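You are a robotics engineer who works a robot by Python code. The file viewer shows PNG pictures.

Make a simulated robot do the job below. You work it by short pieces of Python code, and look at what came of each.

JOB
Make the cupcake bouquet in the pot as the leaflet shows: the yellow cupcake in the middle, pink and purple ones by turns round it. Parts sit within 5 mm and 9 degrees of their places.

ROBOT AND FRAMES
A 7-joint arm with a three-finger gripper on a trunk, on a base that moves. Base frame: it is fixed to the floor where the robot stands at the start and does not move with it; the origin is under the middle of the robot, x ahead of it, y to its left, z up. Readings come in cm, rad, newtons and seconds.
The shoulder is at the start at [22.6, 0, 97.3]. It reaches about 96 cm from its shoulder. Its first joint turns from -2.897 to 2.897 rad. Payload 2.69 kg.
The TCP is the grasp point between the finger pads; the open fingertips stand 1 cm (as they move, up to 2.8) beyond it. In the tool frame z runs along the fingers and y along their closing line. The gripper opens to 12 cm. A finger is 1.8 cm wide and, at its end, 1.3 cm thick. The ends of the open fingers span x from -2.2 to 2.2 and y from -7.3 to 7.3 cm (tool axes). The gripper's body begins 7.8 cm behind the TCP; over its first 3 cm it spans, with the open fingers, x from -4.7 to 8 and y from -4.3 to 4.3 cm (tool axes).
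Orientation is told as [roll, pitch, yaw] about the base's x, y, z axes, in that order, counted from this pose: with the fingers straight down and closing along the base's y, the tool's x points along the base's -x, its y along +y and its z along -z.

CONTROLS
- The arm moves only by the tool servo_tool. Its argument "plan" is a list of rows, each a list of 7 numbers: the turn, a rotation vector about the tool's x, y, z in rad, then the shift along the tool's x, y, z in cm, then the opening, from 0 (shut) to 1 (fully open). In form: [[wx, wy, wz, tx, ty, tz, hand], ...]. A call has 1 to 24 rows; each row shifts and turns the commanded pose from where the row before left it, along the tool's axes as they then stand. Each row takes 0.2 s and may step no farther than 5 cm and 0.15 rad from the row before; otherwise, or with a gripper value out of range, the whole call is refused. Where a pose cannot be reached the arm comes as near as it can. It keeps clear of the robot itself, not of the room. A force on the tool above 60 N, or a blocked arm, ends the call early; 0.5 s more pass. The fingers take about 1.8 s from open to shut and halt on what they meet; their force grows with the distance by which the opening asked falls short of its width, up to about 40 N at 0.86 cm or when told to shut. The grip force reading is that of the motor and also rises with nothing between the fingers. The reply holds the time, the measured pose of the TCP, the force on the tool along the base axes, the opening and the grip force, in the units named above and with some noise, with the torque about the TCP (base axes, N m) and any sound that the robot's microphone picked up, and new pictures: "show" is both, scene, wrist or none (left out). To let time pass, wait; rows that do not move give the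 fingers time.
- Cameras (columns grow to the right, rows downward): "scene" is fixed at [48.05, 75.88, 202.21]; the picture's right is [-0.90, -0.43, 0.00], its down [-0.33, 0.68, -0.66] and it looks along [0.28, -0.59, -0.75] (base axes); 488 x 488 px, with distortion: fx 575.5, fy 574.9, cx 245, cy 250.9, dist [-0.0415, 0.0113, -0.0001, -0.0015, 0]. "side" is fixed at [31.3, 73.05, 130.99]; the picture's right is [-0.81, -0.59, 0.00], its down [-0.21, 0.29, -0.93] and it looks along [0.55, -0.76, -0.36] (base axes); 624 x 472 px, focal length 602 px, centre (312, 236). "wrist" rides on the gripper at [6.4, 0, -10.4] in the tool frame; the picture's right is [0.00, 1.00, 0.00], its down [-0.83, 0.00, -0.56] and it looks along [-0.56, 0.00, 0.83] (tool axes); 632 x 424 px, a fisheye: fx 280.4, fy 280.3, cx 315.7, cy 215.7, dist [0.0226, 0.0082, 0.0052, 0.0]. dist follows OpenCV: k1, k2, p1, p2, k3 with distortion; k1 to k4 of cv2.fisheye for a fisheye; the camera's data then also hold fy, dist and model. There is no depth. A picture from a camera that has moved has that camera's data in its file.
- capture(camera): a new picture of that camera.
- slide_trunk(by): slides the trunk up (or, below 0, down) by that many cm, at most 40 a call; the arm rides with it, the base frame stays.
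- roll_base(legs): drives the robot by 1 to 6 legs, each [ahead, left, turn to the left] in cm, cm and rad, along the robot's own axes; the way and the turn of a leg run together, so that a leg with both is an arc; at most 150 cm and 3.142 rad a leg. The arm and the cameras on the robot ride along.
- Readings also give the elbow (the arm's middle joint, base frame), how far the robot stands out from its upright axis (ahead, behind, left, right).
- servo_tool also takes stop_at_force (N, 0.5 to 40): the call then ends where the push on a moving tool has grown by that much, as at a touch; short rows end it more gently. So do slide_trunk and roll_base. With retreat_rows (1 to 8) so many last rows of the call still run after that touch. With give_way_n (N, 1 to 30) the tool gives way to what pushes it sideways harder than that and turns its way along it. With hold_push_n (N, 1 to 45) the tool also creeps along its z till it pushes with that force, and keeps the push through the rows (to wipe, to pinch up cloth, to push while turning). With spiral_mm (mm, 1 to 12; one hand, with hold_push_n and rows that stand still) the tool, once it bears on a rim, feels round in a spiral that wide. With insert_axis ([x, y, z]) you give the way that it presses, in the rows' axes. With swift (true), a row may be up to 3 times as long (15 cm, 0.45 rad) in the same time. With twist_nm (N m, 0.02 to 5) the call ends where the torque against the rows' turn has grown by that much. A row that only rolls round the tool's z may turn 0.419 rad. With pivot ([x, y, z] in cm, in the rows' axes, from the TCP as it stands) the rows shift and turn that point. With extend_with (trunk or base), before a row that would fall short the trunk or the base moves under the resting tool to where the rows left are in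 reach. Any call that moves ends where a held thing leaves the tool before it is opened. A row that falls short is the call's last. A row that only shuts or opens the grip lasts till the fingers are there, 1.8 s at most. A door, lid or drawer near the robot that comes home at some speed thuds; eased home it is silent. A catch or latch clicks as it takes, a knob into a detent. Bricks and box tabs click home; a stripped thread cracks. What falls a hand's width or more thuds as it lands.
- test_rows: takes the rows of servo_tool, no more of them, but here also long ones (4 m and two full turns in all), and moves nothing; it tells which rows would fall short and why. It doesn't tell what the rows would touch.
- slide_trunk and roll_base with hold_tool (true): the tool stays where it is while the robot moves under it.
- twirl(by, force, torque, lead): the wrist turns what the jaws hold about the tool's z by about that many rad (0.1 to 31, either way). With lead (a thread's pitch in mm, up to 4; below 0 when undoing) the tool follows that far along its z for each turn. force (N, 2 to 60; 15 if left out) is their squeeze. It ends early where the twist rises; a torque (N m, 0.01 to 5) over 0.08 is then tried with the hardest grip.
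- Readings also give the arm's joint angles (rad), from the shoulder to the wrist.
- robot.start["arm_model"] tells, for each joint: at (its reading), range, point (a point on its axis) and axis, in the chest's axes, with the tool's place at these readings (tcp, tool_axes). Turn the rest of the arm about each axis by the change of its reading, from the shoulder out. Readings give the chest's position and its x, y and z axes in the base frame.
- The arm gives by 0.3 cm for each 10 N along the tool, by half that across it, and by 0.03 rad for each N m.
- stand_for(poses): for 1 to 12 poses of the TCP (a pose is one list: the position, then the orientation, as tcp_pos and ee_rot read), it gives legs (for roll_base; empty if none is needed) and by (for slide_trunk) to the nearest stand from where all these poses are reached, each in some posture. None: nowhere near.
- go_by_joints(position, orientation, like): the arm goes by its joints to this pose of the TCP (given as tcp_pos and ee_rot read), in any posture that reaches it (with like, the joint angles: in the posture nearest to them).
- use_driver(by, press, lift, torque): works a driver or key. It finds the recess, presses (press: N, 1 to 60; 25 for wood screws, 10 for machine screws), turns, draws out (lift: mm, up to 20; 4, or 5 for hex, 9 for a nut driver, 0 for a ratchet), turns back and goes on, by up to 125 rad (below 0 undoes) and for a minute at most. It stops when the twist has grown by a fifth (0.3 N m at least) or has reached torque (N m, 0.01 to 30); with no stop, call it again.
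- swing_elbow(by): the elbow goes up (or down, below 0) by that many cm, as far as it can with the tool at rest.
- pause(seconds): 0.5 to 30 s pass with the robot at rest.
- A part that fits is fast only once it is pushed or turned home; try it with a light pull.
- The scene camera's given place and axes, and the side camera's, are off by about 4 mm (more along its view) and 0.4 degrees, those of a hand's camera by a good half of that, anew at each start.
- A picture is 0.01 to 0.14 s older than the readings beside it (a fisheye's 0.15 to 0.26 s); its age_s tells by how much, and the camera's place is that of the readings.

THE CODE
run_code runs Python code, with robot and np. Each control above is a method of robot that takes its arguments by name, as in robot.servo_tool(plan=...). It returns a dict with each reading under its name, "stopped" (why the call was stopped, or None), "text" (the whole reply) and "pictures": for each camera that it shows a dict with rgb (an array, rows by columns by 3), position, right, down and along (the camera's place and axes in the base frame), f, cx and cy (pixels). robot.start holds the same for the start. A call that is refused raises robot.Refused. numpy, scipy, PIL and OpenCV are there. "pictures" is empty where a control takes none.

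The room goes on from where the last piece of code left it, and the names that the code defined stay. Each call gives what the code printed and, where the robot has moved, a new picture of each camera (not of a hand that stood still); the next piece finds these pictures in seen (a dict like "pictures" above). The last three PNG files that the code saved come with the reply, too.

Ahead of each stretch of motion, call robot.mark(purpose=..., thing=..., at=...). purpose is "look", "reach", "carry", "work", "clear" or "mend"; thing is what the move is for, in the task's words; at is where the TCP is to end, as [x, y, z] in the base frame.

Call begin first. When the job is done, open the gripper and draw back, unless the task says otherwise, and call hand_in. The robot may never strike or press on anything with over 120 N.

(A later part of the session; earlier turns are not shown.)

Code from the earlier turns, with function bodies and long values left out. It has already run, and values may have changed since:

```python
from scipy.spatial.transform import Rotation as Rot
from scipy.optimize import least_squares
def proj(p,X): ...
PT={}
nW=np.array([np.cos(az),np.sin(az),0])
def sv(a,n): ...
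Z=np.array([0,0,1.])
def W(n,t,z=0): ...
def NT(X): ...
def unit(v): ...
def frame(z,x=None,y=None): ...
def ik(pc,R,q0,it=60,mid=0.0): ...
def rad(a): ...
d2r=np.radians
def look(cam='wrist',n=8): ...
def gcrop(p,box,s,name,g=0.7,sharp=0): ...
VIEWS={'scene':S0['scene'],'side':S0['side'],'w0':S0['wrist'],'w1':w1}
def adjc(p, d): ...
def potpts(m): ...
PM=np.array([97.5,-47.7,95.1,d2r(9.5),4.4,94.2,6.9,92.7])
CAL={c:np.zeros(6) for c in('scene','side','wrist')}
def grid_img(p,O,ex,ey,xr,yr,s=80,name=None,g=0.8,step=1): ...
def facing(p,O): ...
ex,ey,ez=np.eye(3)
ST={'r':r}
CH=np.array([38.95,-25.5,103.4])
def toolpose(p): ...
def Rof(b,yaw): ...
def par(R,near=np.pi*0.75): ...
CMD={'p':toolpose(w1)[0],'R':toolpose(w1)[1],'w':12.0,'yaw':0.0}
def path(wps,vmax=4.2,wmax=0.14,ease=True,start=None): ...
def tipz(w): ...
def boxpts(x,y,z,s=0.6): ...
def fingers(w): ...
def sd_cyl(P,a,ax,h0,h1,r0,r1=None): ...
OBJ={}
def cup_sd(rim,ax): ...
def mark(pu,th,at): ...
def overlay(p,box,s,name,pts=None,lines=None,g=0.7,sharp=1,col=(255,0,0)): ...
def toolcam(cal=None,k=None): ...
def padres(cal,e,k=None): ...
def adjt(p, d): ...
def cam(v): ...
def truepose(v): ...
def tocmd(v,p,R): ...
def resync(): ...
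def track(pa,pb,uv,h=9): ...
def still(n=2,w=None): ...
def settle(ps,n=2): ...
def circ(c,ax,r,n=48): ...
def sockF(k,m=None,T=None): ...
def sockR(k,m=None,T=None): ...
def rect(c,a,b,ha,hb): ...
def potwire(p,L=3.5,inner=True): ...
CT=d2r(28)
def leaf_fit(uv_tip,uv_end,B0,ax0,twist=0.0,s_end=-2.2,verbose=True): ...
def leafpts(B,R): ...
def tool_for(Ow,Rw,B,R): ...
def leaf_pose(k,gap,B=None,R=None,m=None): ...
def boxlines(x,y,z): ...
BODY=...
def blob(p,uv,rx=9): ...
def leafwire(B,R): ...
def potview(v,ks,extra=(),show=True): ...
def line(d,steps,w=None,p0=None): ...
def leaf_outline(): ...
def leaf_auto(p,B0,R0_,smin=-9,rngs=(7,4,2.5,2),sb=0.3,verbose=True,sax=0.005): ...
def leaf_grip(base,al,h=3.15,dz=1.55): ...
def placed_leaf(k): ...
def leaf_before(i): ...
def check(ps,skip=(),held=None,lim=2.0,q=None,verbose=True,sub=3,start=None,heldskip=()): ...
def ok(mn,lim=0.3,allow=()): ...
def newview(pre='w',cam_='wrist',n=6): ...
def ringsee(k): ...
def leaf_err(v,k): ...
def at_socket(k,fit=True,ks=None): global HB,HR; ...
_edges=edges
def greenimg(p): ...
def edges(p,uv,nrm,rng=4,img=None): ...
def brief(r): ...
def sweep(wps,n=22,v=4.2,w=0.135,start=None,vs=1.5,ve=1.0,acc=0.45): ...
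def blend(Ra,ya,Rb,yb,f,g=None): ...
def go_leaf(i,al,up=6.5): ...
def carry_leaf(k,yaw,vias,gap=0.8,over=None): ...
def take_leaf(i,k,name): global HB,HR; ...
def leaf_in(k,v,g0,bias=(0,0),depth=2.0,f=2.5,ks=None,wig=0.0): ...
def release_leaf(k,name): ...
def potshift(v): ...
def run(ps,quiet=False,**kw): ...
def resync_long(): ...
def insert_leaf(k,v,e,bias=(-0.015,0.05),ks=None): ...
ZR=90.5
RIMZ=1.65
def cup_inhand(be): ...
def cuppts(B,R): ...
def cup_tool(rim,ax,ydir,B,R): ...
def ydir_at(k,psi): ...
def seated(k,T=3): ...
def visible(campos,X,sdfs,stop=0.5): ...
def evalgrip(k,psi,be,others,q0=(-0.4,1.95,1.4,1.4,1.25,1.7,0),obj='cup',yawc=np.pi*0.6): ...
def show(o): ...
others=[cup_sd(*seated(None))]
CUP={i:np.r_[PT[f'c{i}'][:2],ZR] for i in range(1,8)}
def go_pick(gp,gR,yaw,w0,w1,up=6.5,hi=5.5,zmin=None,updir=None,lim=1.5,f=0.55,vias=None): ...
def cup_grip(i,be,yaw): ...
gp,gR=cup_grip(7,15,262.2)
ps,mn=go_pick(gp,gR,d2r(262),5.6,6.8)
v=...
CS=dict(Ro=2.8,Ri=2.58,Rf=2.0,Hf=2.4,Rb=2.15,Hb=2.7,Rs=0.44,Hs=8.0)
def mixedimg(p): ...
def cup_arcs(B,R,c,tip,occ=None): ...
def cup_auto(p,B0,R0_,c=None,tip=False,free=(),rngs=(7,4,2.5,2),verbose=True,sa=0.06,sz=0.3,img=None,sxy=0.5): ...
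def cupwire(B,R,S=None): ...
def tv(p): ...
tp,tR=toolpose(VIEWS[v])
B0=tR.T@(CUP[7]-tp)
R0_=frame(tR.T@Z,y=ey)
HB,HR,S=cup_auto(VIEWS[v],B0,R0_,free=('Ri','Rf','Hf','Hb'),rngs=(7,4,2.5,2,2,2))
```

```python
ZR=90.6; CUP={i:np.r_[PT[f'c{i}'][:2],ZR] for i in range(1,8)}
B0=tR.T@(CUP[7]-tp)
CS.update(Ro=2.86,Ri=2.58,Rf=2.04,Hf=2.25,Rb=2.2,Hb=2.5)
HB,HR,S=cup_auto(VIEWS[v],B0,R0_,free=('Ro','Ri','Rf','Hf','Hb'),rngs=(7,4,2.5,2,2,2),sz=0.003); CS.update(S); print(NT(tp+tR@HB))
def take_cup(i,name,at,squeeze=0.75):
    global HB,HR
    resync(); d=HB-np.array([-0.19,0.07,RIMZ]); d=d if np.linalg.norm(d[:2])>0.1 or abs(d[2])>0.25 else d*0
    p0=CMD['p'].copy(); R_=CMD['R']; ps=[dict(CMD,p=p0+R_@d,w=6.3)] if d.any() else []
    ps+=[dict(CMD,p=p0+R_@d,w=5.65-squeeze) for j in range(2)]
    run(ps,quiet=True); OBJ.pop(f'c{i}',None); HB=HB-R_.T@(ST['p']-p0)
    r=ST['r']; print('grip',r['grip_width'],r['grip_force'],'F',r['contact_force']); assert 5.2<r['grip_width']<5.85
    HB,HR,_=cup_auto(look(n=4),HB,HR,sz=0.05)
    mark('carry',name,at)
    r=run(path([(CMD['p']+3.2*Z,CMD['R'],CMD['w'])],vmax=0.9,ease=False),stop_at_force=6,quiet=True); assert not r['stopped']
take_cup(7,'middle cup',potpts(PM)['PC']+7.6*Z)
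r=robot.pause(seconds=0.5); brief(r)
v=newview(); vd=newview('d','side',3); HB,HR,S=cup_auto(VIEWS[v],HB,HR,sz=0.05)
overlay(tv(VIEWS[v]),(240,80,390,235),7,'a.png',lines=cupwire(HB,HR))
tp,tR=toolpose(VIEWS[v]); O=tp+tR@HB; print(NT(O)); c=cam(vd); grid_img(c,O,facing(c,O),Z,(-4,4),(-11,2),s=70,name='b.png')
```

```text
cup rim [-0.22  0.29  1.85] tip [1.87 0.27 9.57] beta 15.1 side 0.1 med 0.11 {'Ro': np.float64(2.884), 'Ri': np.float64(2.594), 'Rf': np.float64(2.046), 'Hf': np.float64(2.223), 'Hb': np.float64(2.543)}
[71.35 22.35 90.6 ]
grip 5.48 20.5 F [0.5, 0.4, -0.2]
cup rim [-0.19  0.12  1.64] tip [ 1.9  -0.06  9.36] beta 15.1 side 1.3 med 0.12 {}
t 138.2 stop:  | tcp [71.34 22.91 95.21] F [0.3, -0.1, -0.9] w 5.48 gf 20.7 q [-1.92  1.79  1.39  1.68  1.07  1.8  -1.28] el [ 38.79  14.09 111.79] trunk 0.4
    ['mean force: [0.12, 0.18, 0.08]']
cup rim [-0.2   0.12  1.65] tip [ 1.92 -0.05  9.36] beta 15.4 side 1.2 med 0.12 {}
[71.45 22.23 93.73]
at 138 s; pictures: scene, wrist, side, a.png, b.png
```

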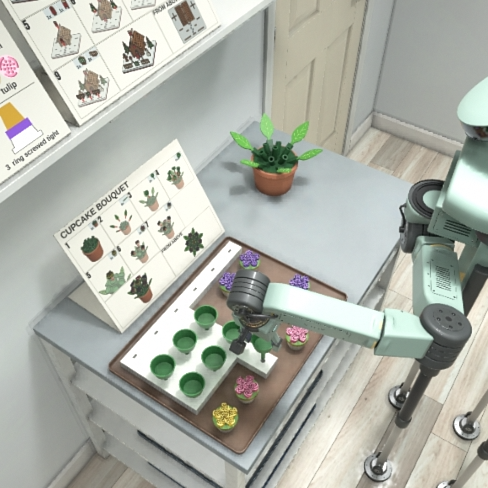

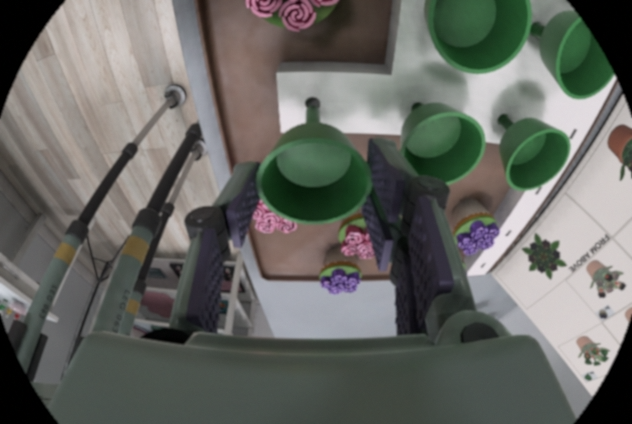

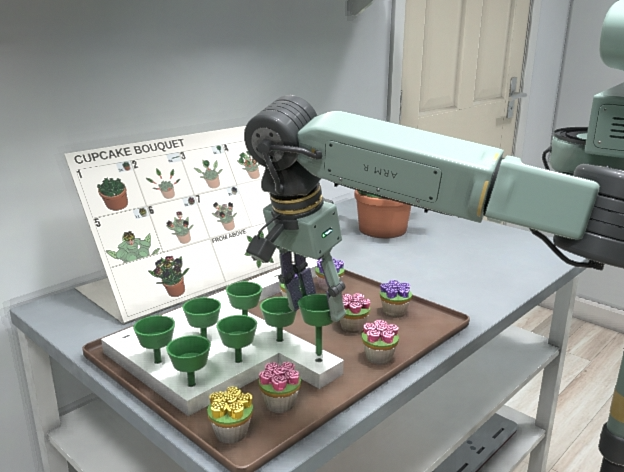

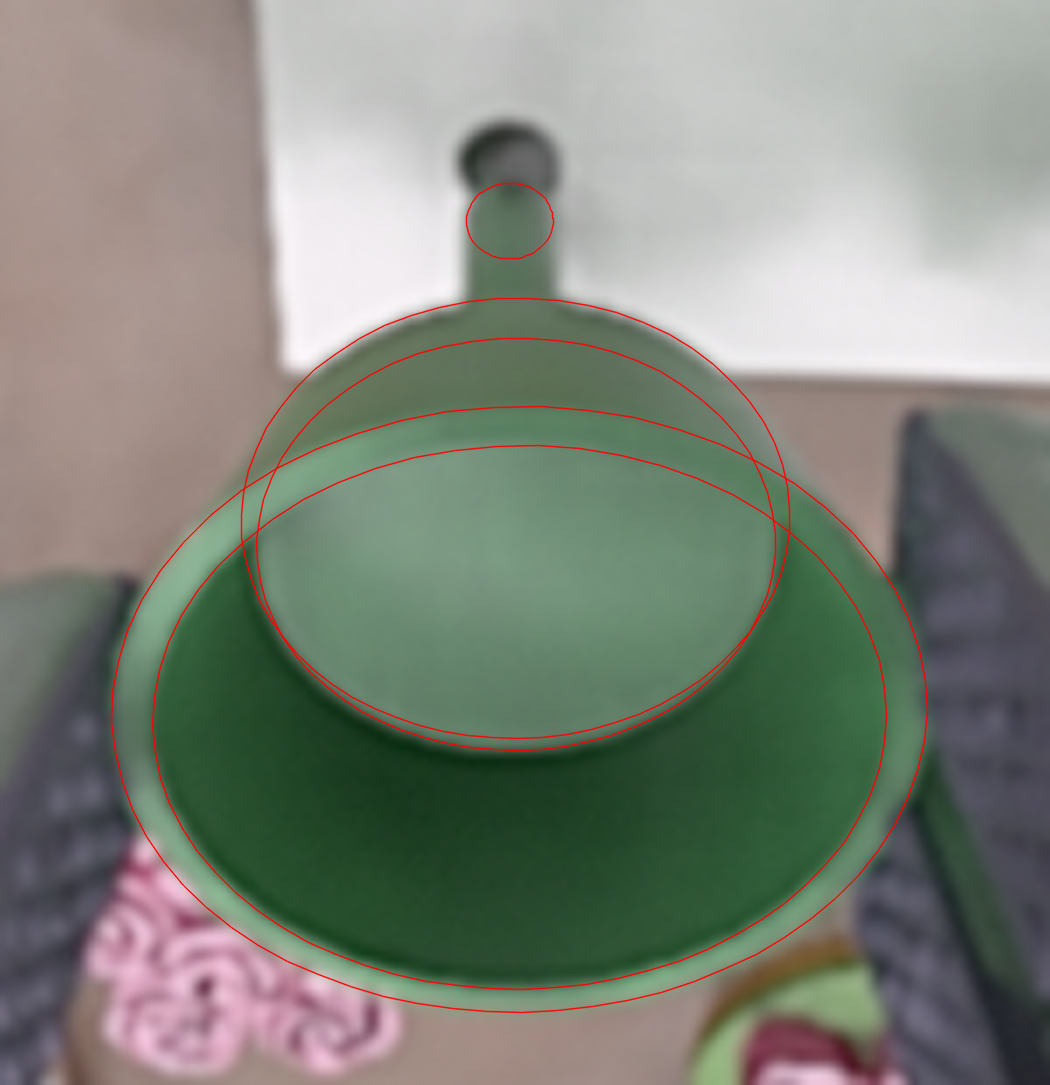

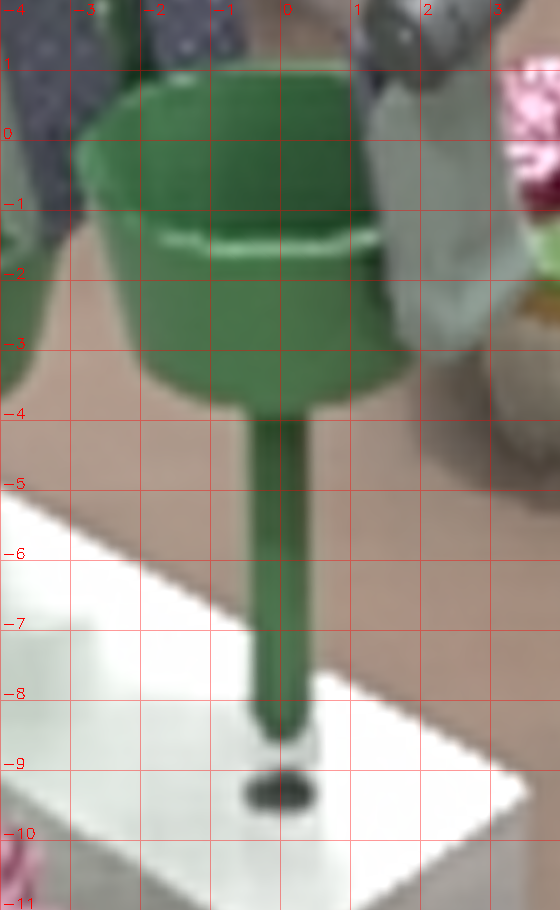

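```python
CL=8.2; CS['Hs']=7.9
def cup_pose(k,gap,psi,B=None,R=None):
    B=HB if B is None else B; R=HR if R is None else R; c,ax,t=sockR(k)
    y=ydir_at(k,psi) if k is not None else Rof(Z,psi)[:,1]
    return tool_for(c+(CL+gap)*ax,frame(ax,y=y),B,frame(R[:,2],y=ey))
def cup_err(v,k):
    pt,Rt=truepose(v); c,ax,t=sockR(k); E=pt+Rt@(HB-CL*HR[:,2]); n=np.cross(ax,t); a=Rt@HR[:,2]
    e=((E-c)@ax,(E-c)@t,(E-c)@n,57.3*a@t,57.3*a@n); print('tip: gap %.2f, side %.2f, normal %.2f; tilt side %.1f normal %.1f'%e); return e
FILLED={}
def open_mouths(v,k,lim=0.35):
    pt,Rt=toolpose(VIEWS[v]); c=adjc(VIEWS[v],CAL['wrist']); cp=c['position']; P=potpts(PM); out=[]
    sd_=[cup_sd(pt+Rt@HB,Rt@HR[:,2])]+[OBJ[n] for n in OBJ if n[0] in 'fu' and n!='foam']
    F=np.vstack([fingers(5.6)])@Rt.T+pt; fuv=proj(c,F)
    for j in [None]+list(range(6)):
        if j in FILLED: continue
        m,ax,t=sockR(j); uv=proj(c,m)[0]
        if unit(cp-m)@ax<0.42 or uv[1]>325 or uv[1]<12 or np.linalg.norm(fuv-uv,axis=1).min()<11: continue
        if visible(cp,m,sd_,0.2)>lim: out.append('PC' if j is None else f'R{j}')
    return out
def at_round(k,ks=None,fit=True,extra=()):
    global HB,HR
    v=newview()
    if fit: HB,HR,_=cup_auto(VIEWS[v],HB,HR,sz=0.02,rngs=(3,3,2,2))
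    ks=open_mouths(v,k,0.45) if ks is None else ks
    if ks or len(extra): potview(v,ks,extra)
    e=cup_err(v,k); pt,Rt=truepose(v); c=cam(v); ls=potwire(c,L=1.5)+cupwire(pt+Rt@HB,Rt@HR)
    u0=proj(toolcam(),HB-CL*HR[:,2])[0].round().astype(int); box=(u0[0]-35,max(u0[1]-30,0),u0[0]+35,max(u0[1]-30,0)+55)
    a=overlay(c,(195,0,435,260),3,None,lines=ls,g=0.65); b=np.vstack([overlay(c,box,8,None,lines=ls,g=0.7),gcrop(c,box,8,None,sharp=1)])
    H=max(a.shape[0],b.shape[0]); sv(np.hstack([np.pad(x,((0,H-x.shape[0]),(0,0),(0,0))) for x in(a,b)]),'a.png'); return v,e
def carry(p1,R1,yaw,vias,pre,held,w=None,lim=2.0,ve=0.6,**kw):
    resync_long(); y1=par(R1,yaw)[1]; wps=[]; w=CMD['w'] if w is None else w
    for P,f in vias: Rm,ym=blend(CMD['R'],CMD['yaw'],R1,y1,f); wps.append((P,Rm,w,ym))
    wps+=[(p1+d,R1,w,y1) for d in pre]+[(p1,R1,w,y1)]
    ps=settle(sweep(wps,ve=ve,n=21),3); q,mn=check(ps,held=held,lim=lim,**kw); return ps,mn
PM[:3]+=W(0,0.08,0.03); PM[5]+=0.03; PM[7]+=0.03
p1,R1=cup_pose(None,0.9,d2r(262)); print(NT(p1))
ps,mn=carry(p1,R1,d2r(262),[(W(73,20,100),0.1),(W(90,-5,108),0.6)],[rad(d2r(98))*12+1.2*Z,rad(d2r(98))*2+0.9*Z],cuppts(HB,HR),w=4.7,lim=3)
if ok(mn): r=run(ps); v,e=at_round(None)
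```

```text
[102.19 -32.28 106.89]
23 rows; ikerr 0.00 q_end [-0.58  2.01  1.32  1.53  0.98  1.58 -2.51] margin [0.95 0.08 1.18 0.77 1.81 0.2  0.49] elbow z min 113 near: [('held-tubes', 1.1, 19), ('held-foam', 1.4, 0), ('fing-c6', 2.5, 0), ('arm-shelf', 2.7, 17), ('held-c6', 3.0, 0)]
t 142.9 stop:  | tcp [102.36 -32.22 106.71] F [-0.3, 0.5, 0.2] w 5.48 gf 23.8 q [-0.57  1.99  1.31  1.52  1.    1.61 -2.52] el [ 78.88  -0.2  118.63] trunk 0.4
    ['mean force: [0.36, -0.18, -0.69]']
    off cmd (n,t,z) [ 0.11  0.05 -0.22] deg [-0.01  0.23 -0.1 ]
    servo err [ 0.11  0.05 -0.22] [-0.01  0.23 -0.1 ]
cup rim [-0.17  0.12  1.63] tip [ 1.95 -0.06  9.24] beta 15.6 side 1.3 med 0.23 {}
w31 ex [-0.01  0.06  0.   -0.01  0.   -0.06] res {'PC': [0.3, 2.1], 'R0': [-0.0, -0.1], 'R1': [-0.1, -0.1], 'R2': [0.1, 0.0], 'R5': [-0.1, -0.2]}
tip: gap 0.69, side 0.10, normal -0.12; tilt side -0.2 normal -0.4
at 143 s; pictures: scene, wrist, side, a.png
```

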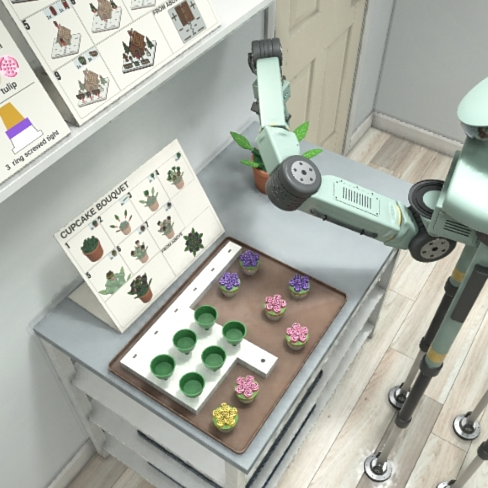

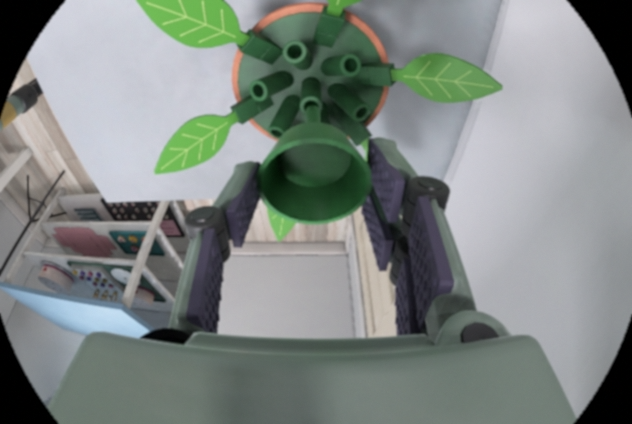

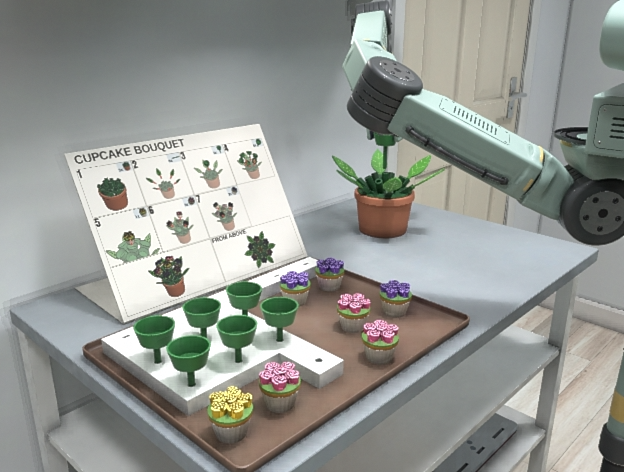

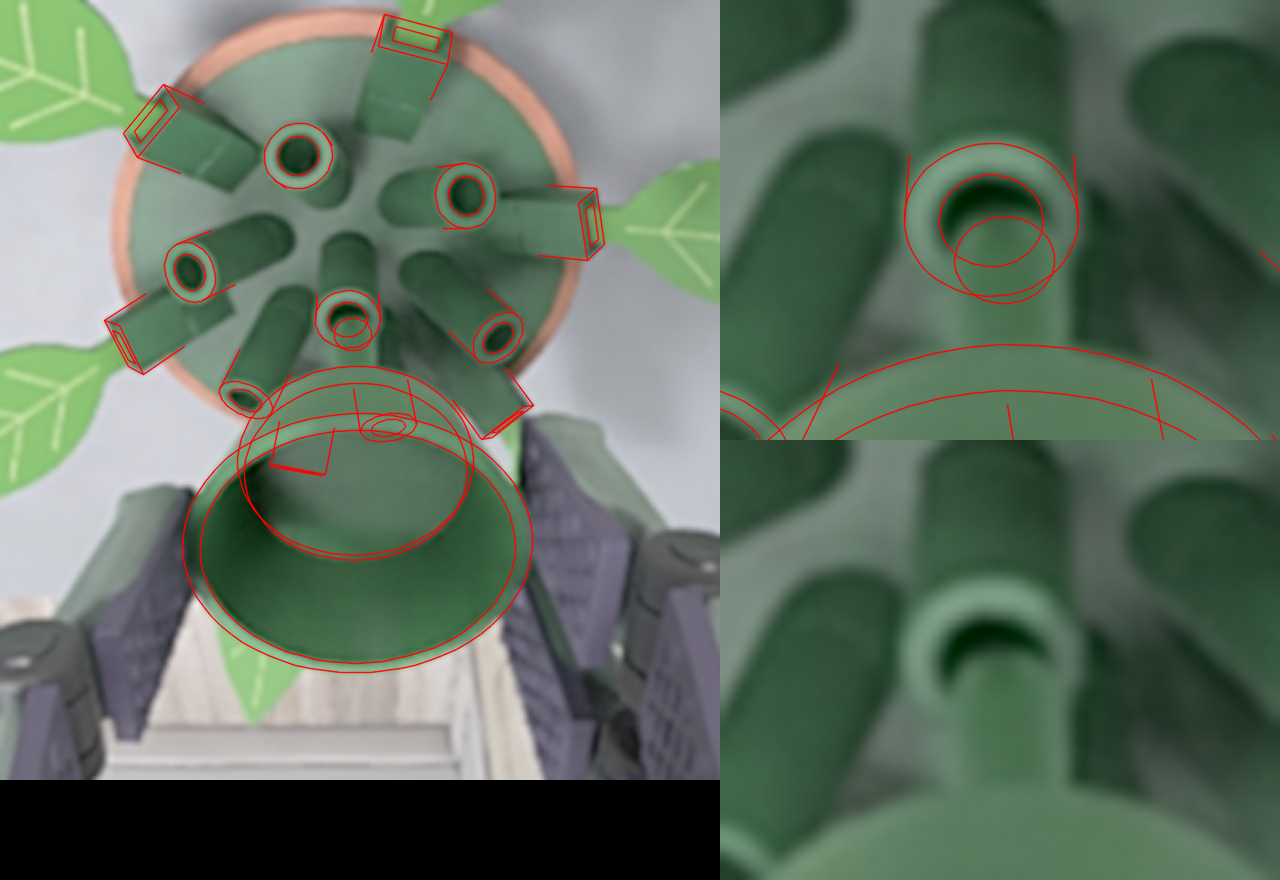

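```python
def cup_in(k,v,e,psi,depth=2.3,f=3.0,bias=(0,0),wig=0.0,ks=None,extra=()):
    resync(); c,ax,t=sockR(k); n=np.cross(ax,t)
    G=[(g,0,0) for g in(.65,.45,.28) if g<e[0]-0.08]+[(.14,0,0)]
    if wig: G+=[(g,wig*a,wig*b) for g,a,b in[(.05,-.7,.7),(0,-1,-.3),(-.05,0,-1),(-.1,1,-.3),(-.15,.5,.8),(-.22,0,.2)]]
    else: G+=[(g,0,0) for g in(.02,-.1,-.22)]
    G+=[(g,0,0) for g in[-.38,-.6,-.85,-1.1,-1.35,-1.55]+list(np.arange(-1.7,-depth-0.01,-0.12))]; ps=[]
    for g,a,b in G:
        p,R=cup_pose(k,g,psi); p,R=tocmd(v,p+(bias[0]+a)*t+(bias[1]+b)*n,R); ps.append(dict(p=p,R=R,w=CMD['w'],yaw=CMD['yaw']))
    r=run(ps[:24],stop_at_force=f,quiet=True)
    r=robot.pause(seconds=0.5); ST['r']=r; print('force',r['text'].split('mean force:')[1][:22])
    return at_round(k,ks=ks,extra=extra)
ks=['R0','R1','R2','R5']; potview(v,ks); e=cup_err(v,None)
v,e=cup_in(None,v,e,d2r(262),ks=ks,depth=2.6)
```

```text
w31 ex [-0.01  0.06  0.01 -0.01  0.   -0.04] res {'R0': [0.1, -0.1], 'R1': [-0.1, 0.0], 'R2': [0.1, 0.1], 'R5': [-0.0, -0.1]}
tip: gap 0.68, side 0.10, normal -0.11; tilt side -0.2 normal -0.4
force  [-0.66, -0.51, 0.11]

cup rim [-0.17  0.13  1.61] tip [ 1.91 -0.08  9.23] beta 15.3 side 1.5 med 0.25 {}
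w32 ex [ 0.02 -0.17  0.09  0.04  0.01 -0.03] res {'R0': [-0.1, -0.0], 'R1': [0.2, 0.1], 'R2': [-0.1, 0.0], 'R5': [-0.0, -0.1]}
tip: gap -2.55, side -0.11, normal -0.01; tilt side 0.5 normal -0.4
at 148 s; pictures: scene, wrist, side, a.png
```

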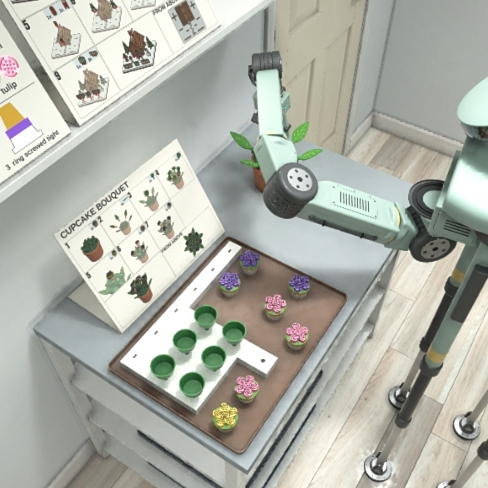

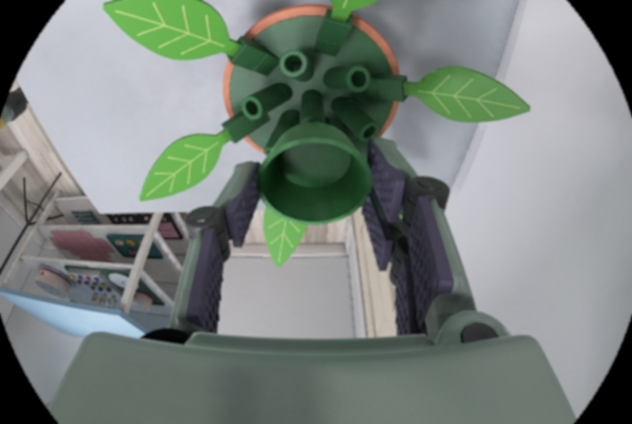

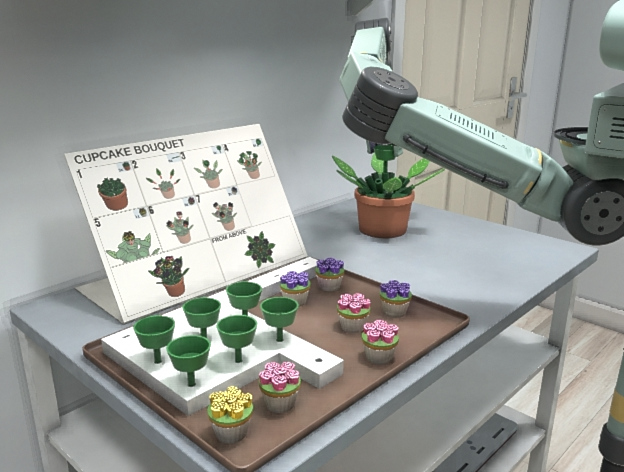

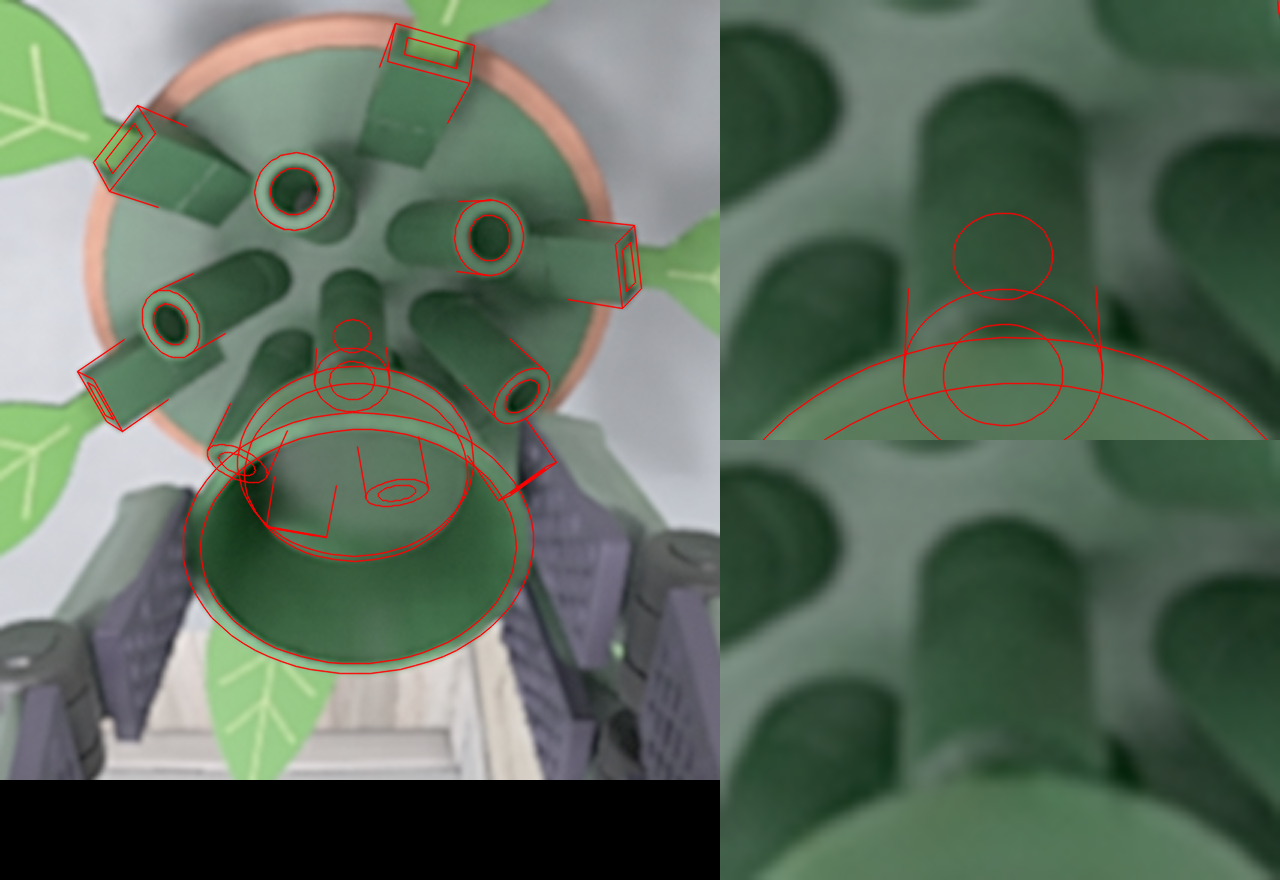

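```python
resync(); r=run(line(-Z,[.1]*12),stop_at_force=3)
r=robot.pause(seconds=0.5); ST['r']=r; print('force',r['text'].split('mean force:')[1][:22])
v,e=at_round(None,ks=ks)
```

```text
t 149.6 stop: stopped in row 7: the force on the tool changed by as much a | tcp [102.2  -32.28 102.93] F [-1.8, -0.7, -1.0] w 5.48 gf 23.6 q [-0.59  1.95  1.34  1.61  1.04  1.53 -2.54] el [ 78.99   0.89 117.25] trunk 0.4
    off cmd (n,t,z) [-0.13 -0.04  0.48] deg [ 0.18 -0.13 -0.06]
    servo err [0. 0. 0.] [ 0.01  0.13 -0.1 ]
force  [-2.06, 0.08, -0.58]

cup rim [-0.17  0.13  1.61] tip [ 1.89 -0.09  9.23] beta 15.1 side 1.6 med 0.26 {}
w33 ex [ 0.08 -0.05  0.01 -0.    0.02 -0.06] res {'R0': [-0.2, 0.0], 'R1': [-0.0, 0.1], 'R2': [-0.0, -0.0], 'R5': [0.3, -0.1]}
tip: gap -3.09, side -0.11, normal -0.01; tilt side 0.6 normal -0.4
at 150 s; pictures: scene, wrist, side, a.png
```

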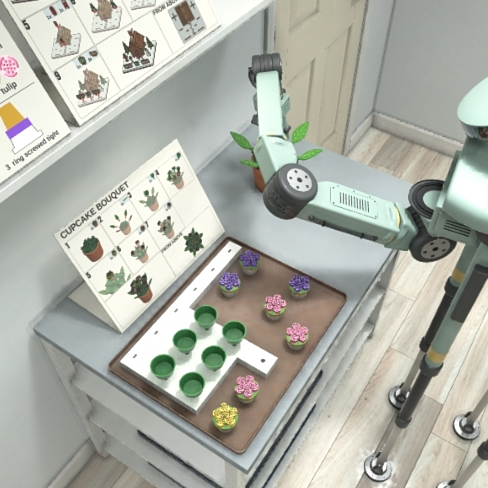

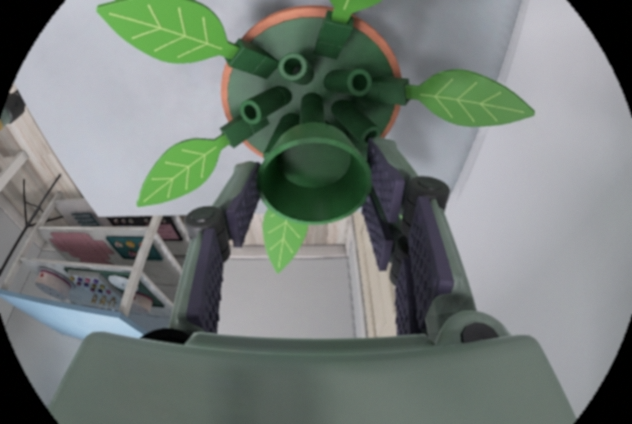

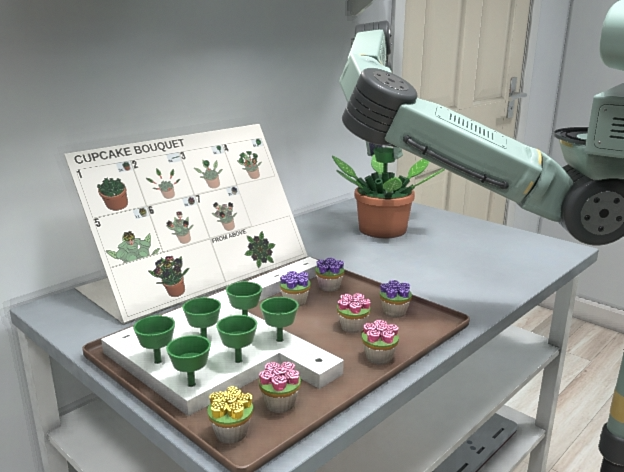

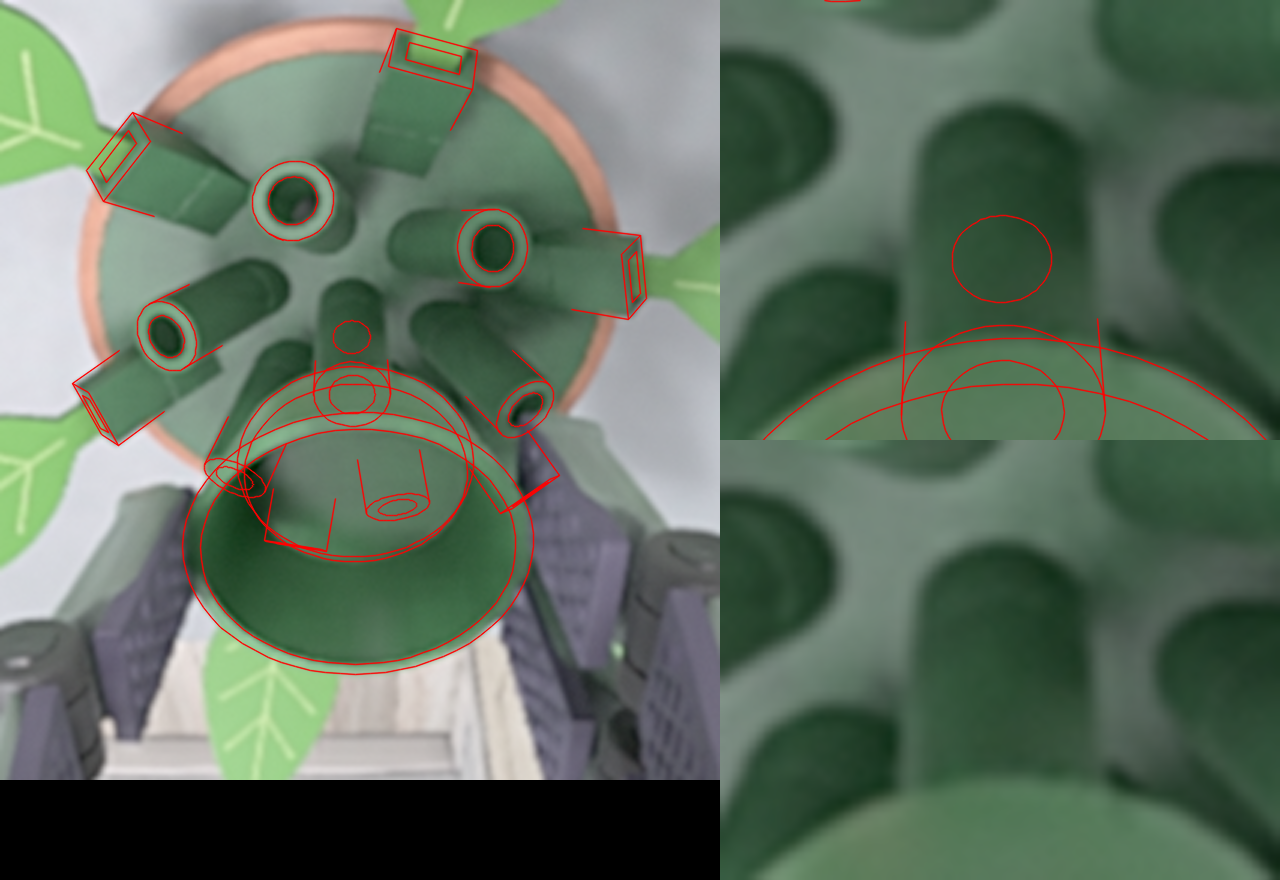

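```python
DEP=3.08
def release_cup(k,name,w=6.4,ks=None):
    mark('clear',name,CMD['p']+4*sockR(k)[1]); resync(); run(still(3,w),quiet=True)
    v=newview(); B,R,_=cup_auto(VIEWS[v],HB,HR,sz=0.5,rngs=(5,3,2,2),verbose=False)
    if ks: potview(v,ks,show=False)
    pt,Rt=truepose(v); rim=pt+Rt@B; a=Rt@R[:,2]; c,ax,t=sockR(k); n=np.cross(ax,t)
    print('placed: depth %.2f, rim side %.2f normal %.2f, tilt side %.1f normal %.1f; moved in hand'%(CL-(rim-c)@ax,(rim-c)@t,(rim-c)@n,57.3*a@t,57.3*a@n),B-HB)
    FILLED[k]=(rim,a); OBJ[f'u{k}']=cup_sd(rim,a); return v
def cup_sd(rim,ax): return lambda P:np.minimum(sd_cyl(P,rim,ax,-2.6,0,2.2,2.85),sd_cyl(P,rim,ax,-6,-2.6,.45))
v=release_cup(None,'middle cup',ks=['R0','R1','R2'])
def seated(k,T=2):
    if k in FILLED: return FILLED[k]
    c,ax,t=sockR(k,T=CT+d2r(T)); return c+(CL-DEP)*ax,ax
def fingers(w):
    h=max(w,0)/2+0.05; t=tipz(max(w,0)); P=[boxpts((-.9,.9),(-h-1.3,-h),(t-2,t),.35),boxpts((-2.2,2.2),(h,h+1.3),(t-2,t),.35),
        boxpts((-1.1,1.1),(-h-1.9,-h),(t-6.5,t-2)),boxpts((-2.4,2.4),(h,h+1.9),(t-6.5,t-2))]
    return np.vstack(P)+[-0.19,0.07,0]
def evalgrip(k,psi,be,others,q0=(-0.4,1.95,1.4,1.4,1.25,1.7,0),yawc=np.pi*0.6,rimz=RIMZ,wopen=6.1):
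    c,ax,t=sockR(k); B,R=cup_inhand(be); B[2]=rimz; y=ydir_at(k,psi); cl=9; 
    ob=[OBJ[f'f{j}'] for j in range(6)]+others
    for g,w in((-1.5,5.5),(-DEP,wopen)):
        p,Rt=cup_tool(c+(CL+g)*ax,ax,y,B,R); P=fingers(w)@Rt.T+p; cl=min(cl,min(f(P).min() for f in ob))
    p,Rt=cup_tool(c+(CL+1)*ax,ax,y,B,R); P=BODY@Rt.T+p; wr=(p-23.54*Rt[:,2])[None]
    room=min(min(OBJ[n](P).min(),OBJ[n](wr).min()-6.5) for n in('wall','shelf','bracket','leaflet'))
    yaw=par(Rt,yawc)[1]; q=np.array(q0,float); q[6]=np.clip(2.15-yaw,-2.9,2.9); q,e,pts=ik(p-CH,Rt,q,mid=0.02,it=40)
    cp=p+Rt@toolcam()['position']; vis=visible(cp,c,others+[cup_sd(c+(CL+1)*ax,ax)],0.3)
    return dict(psi=round(np.degrees(psi)),be=round(np.degrees(be)),cl=round(cl,2),room=round(room,1),ik=round(e,2),yaw=round(np.degrees(yaw)),vis=round(vis,2),q=q,d=round(np.linalg.norm(wr[0]-CH-[10,0,0]),1))
others=[cup_sd(*seated(None))]
for k,rg in((4,range(50,111,10)),(5,range(90,131,5)),(0,range(95,131,5)),(1,range(95,131,5)),(3,list(range(-130,-100,5))+[40,45,50,55,60]),(2,[-40,-35,-30,-25,-20,20,25,30,35,40])):
    out=[evalgrip(k,d2r(ps_),d2r(b),others) for ps_ in rg for b in((12,20,28) if k!=2 else (0,6,12,20))]
    out=[o for o in out if o['ik']<0.05 and o['room']>2.5 and o['d']<68.5 and abs(o['q'][6])<2.88 and o['q'][5]<1.98 and o['q'][1]<2.15]
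    out.sort(key=lambda o:-min(o['cl'],1.0)+0.002*o['be'])
    print('R',k); [show(o) for o in out[:5]]
    others.append(cup_sd(*seated(k)))
```

```text
placed: depth 3.18, rim side -0.22 normal 0.03, tilt side -0.7 normal -0.0; moved in hand [-0.22 -0.19  0.16]
R 4
   psi 80 be 12 cl 1.34 room 4.9 yaw 269 vis 0.66 d 66.9 q2 2.14 q6 1.94 q7 -2.56
   psi 90 be 12 cl 1.81 room 4.9 yaw 278 vis 0.66 d 66.3 q2 2.13 q6 1.94 q7 -2.76
   psi 60 be 20 cl 1.13 room 3.2 yaw 251 vis 1.15 d 67.9 q2 2.08 q6 1.97 q7 -2.22
   psi 80 be 20 cl 1.46 room 4.2 yaw 269 vis 1.06 d 65.5 q2 2.03 q6 1.94 q7 -2.65
   psi 90 be 20 cl 1.92 room 4.2 yaw 278 vis 0.96 d 64.4 q2 2.04 q6 1.90 q7 -2.85
R 5
   psi 110 be 28 cl 0.99 room 2.9 yaw -4 vis 0.89 d 66.3 q2 2.02 q6 1.90 q7 2.27
   psi 115 be 28 cl 0.83 room 3.0 yaw 0 vis 1.07 d 66.7 q2 2.03 q6 1.92 q7 2.20
   psi 105 be 28 cl 0.71 room 2.8 yaw -9 vis 0.75 d 66.0 q2 2.01 q6 1.88 q7 2.34
   psi 120 be 28 cl 0.57 room 3.0 yaw 5 vis 1.27 d 67.1 q2 2.03 q6 1.95 q7 2.13
   psi 100 be 28 cl 0.40 room 2.7 yaw -13 vis 0.66 d 65.8 q2 2.00 q6 1.86 q7 2.41
R 0
   psi 110 be 12 cl 1.09 room 3.4 yaw 57 vis 0.66 d 67.2 q2 1.93 q6 1.98 q7 1.33
   psi 110 be 20 cl 1.10 room 4.4 yaw 56 vis 1.15 d 66.3 q2 1.97 q6 1.97 q7 1.32
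   psi 115 be 20 cl 1.15 room 4.2 yaw 61 vis 1.15 d 66.9 q2 2.03 q6 1.95 q7 1.29
   psi 110 be 28 cl 0.99 room 4.3 yaw 56 vis 1.11 d 65.4 q2 2.01 q6 1.96 q7 1.30
   psi 115 be 28 cl 0.97 room 4.5 yaw 60 vis 1.28 d 66.3 q2 2.04 q6 1.97 q7 1.26
R 1
   psi 110 be 12 cl 1.09 room 5.4 yaw 117 vis 0.66 d 53.7 q2 1.85 q6 1.66 q7 0.05
   psi 115 be 12 cl 1.29 room 5.4 yaw 122 vis 0.66 d 54.0 q2 1.85 q6 1.67 q7 -0.03
   psi 120 be 12 cl 1.00 room 5.5 yaw 127 vis 0.66 d 54.3 q2 1.84 q6 1.67 q7 -0.11
   psi 110 be 20 cl 1.10 room 4.5 yaw 116 vis 1.15 d 55.8 q2 1.91 q6 1.76 q7 0.06
   psi 115 be 20 cl 1.07 room 4.6 yaw 121 vis 1.15 d 56.2 q2 1.90 q6 1.77 q7 -0.01
R 3
   psi 45 be 12 cl 1.09 room 8.9 yaw 175 vis 0.66 d 55.8 q2 2.09 q6 1.97 q7 -1.35
   psi 50 be 12 cl 1.08 room 8.8 yaw 180 vis 0.66 d 55.6 q2 2.09 q6 1.96 q7 -1.43
   psi -115 be 12 cl 0.85 room 18.6 yaw 12 vis 0.66 d 48.0 q2 2.13 q6 1.94 q7 1.29
   psi 50 be 20 cl 0.85 room 6.6 yaw 181 vis 1.15 d 58.1 q2 2.11 q6 1.97 q7 -1.38
   psi -110 be 12 cl 0.81 room 18.5 yaw 17 vis 0.66 d 48.3 q2 2.13 q6 1.95 q7 1.20
R 2
   psi 30 be 0 cl 0.07 room 17.7 yaw 98 vis -0.22 d 39.2 q2 2.00 q6 1.46 q7 -0.07
   psi 30 be 6 cl 0.07 room 16.9 yaw 99 vis 0.23 d 40.7 q2 2.04 q6 1.55 q7 -0.10
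   psi 30 be 12 cl 0.01 room 16.1 yaw 101 vis 0.66 d 42.2 q2 2.09 q6 1.63 q7 -0.12
   psi -35 be 12 cl -0.01 room 21.8 yaw 36 vis 0.66 d 36.4 q2 2.09 q6 1.51 q7 0.89
   psi 25 be 20 cl -0.02 room 15.9 yaw 98 vis 1.04 d 43.7 q2 2.10 q6 1.78 q7 -0.09
at 151 s; pictures: scene, wrist, side
```

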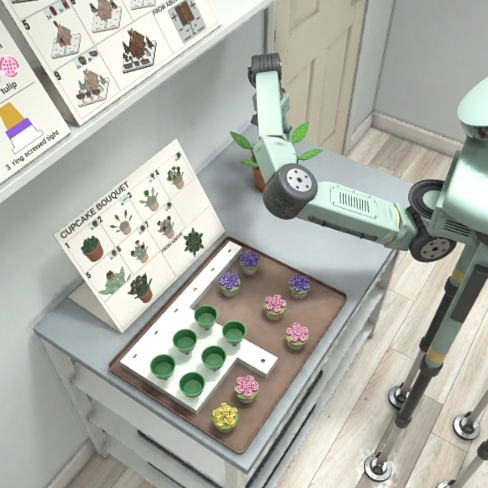

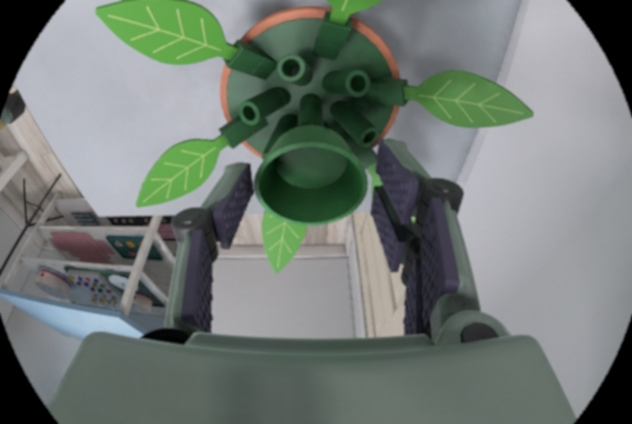

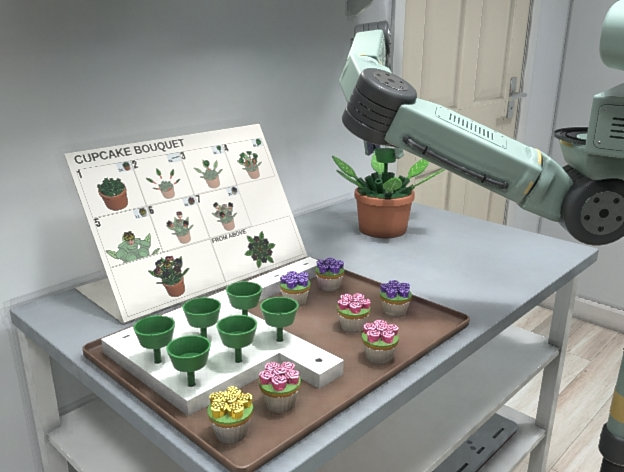

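```python
DEP=3.12
def cup_before(i):
    global HB,HR
    p=look(n=4); tp,tR=toolpose(p); B0=tR.T@(CUP[i]-tp); R0_=frame(tR.T@Z,y=ey)
    HB,HR,_=cup_auto(p,B0,R0_,sz=0.08); print('   expected',B0)
    overlay(tv(p),(220,50,410,240),4,'a.png',lines=cupwire(HB,HR)[:4])
def reach_cup(i,be,yaw,name,k_from,up=3.5,**kw):
    gp,gR=cup_grip(i,be,yaw); ax=sockR(k_from)[1]
    ps,mn=go_pick(gp,gR,d2r(yaw),CMD['w'],6.8,up=up,updir=unit(ax+0.6*-CMD['R'][:,2]),hi=4.5,**kw)
    if ok(mn,lim=0.25,allow=(('fing',f'u{k_from}'),)):
        mark('reach',name,gp); r=run(ps); cup_before(i); return True
reach_cup(6,20,262.2,'ring cup 1',None,zmin=104)
```

```text
23 rows; ikerr 0.00 q_end [-1.69  1.74  1.48  1.48  1.07  1.78 -1.3 ] margin [1.17 0.19 1.09 0.75 1.76 0.08 0.47] elbow z min 109 near: [('fing-uNone', 0.2, 0), ('fing-c3', 0.4, 18), ('fing-c6', 0.7, 18)]
t 155.8 stop:  | tcp [78.88 23.25 92.23] F [0.2, 0.3, 0.1] w 6.81 gf 0.3 q [-1.7   1.77  1.49  1.49  1.04  1.77 -1.29] el [ 46.19  16.54 110.47] trunk 0.4
    ['mean force: [-0.13, 0.11, 0.01]']
    off cmd (n,t,z) [-0.13 -0.01  0.12] deg [ 0.04 -0.17  0.13]
    servo err [-0.13 -0.01  0.12] [ 0.04 -0.17  0.13]
cup rim [-0.29  0.4   1.99] tip [2.43 0.37 9.41] beta 20.1 side 0.2 med 0.13 {}
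   expected [-0.14  0.19  1.76]
at 156 s; pictures: scene, wrist, side, a.png
```

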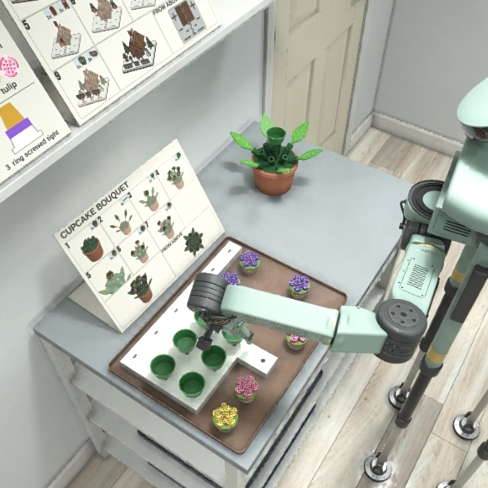

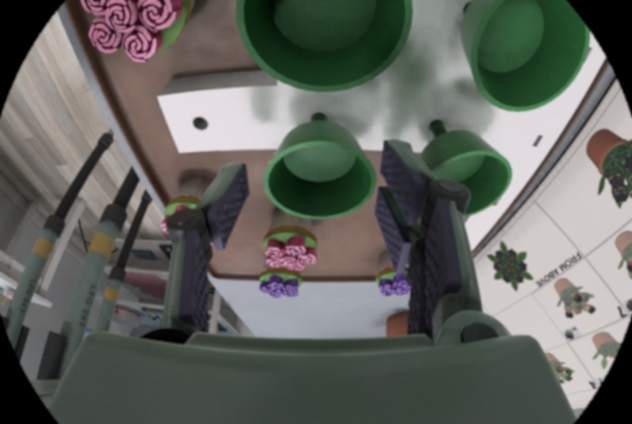

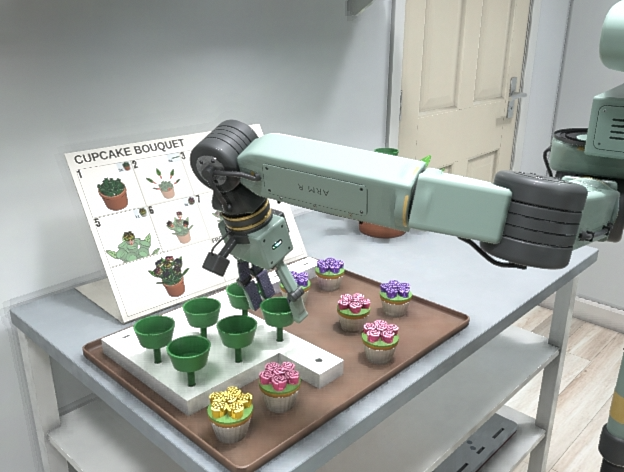

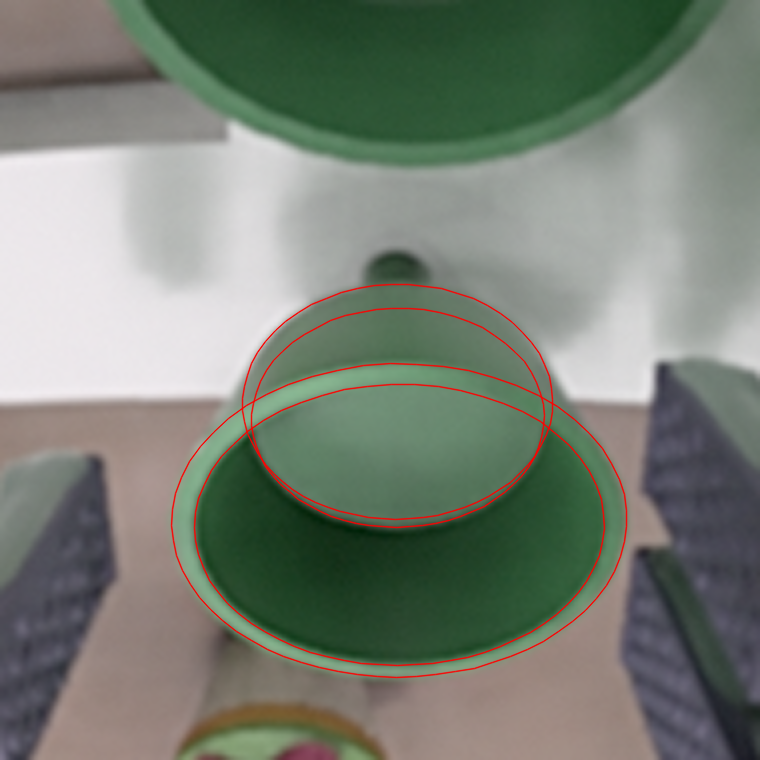

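```python
ZR=90.53
for i in CUP: CUP[i]=np.r_[PT[f'c{i}'][:2],ZR]+0.13*nW
take_cup(6,'ring cup 1',cup_pose(4,-DEP,d2r(80))[0],squeeze=0.95)
k=4; psi=d2r(80); p1,R1=cup_pose(k,0.9,psi); ax=sockR(k)[1]; print(NT(p1))
ps,mn=carry(p1,R1,d2r(269),[(W(80,19,100),0.08),(W(88,-15,109),0.55),(W(94,-37,110),0.9)],[3.0*ax-1.5*nW,1.2*ax],cuppts(HB,HR),lim=3)
```

```text
grip 5.49 27.2 F [0.8, 0.2, -0.2]
cup rim [-0.17  0.12  1.64] tip [2.54 0.04 9.06] beta 20.1 side 0.6 med 0.17 {}
[104.63 -41.   104.92]
speed x1.10
24 rows; ikerr 0.00 q_end [-0.03  2.07  1.63  1.09  1.1   1.9  -2.64] margin [1.16 0.01 0.94 0.65 1.75 0.06 0.15] elbow z min 113 near: [('arm-shelf', 0.8, 16), ('held-tubes', 1.1, 20), ('held-foam', 1.4, 0), ('fing-c3', 2.3, 0), ('held-uNone', 2.3, 20), ('held-f2', 2.4, 13), ('held-c3', 2.9, 0)]
at 159 s; pictures: scene, wrist, side
```

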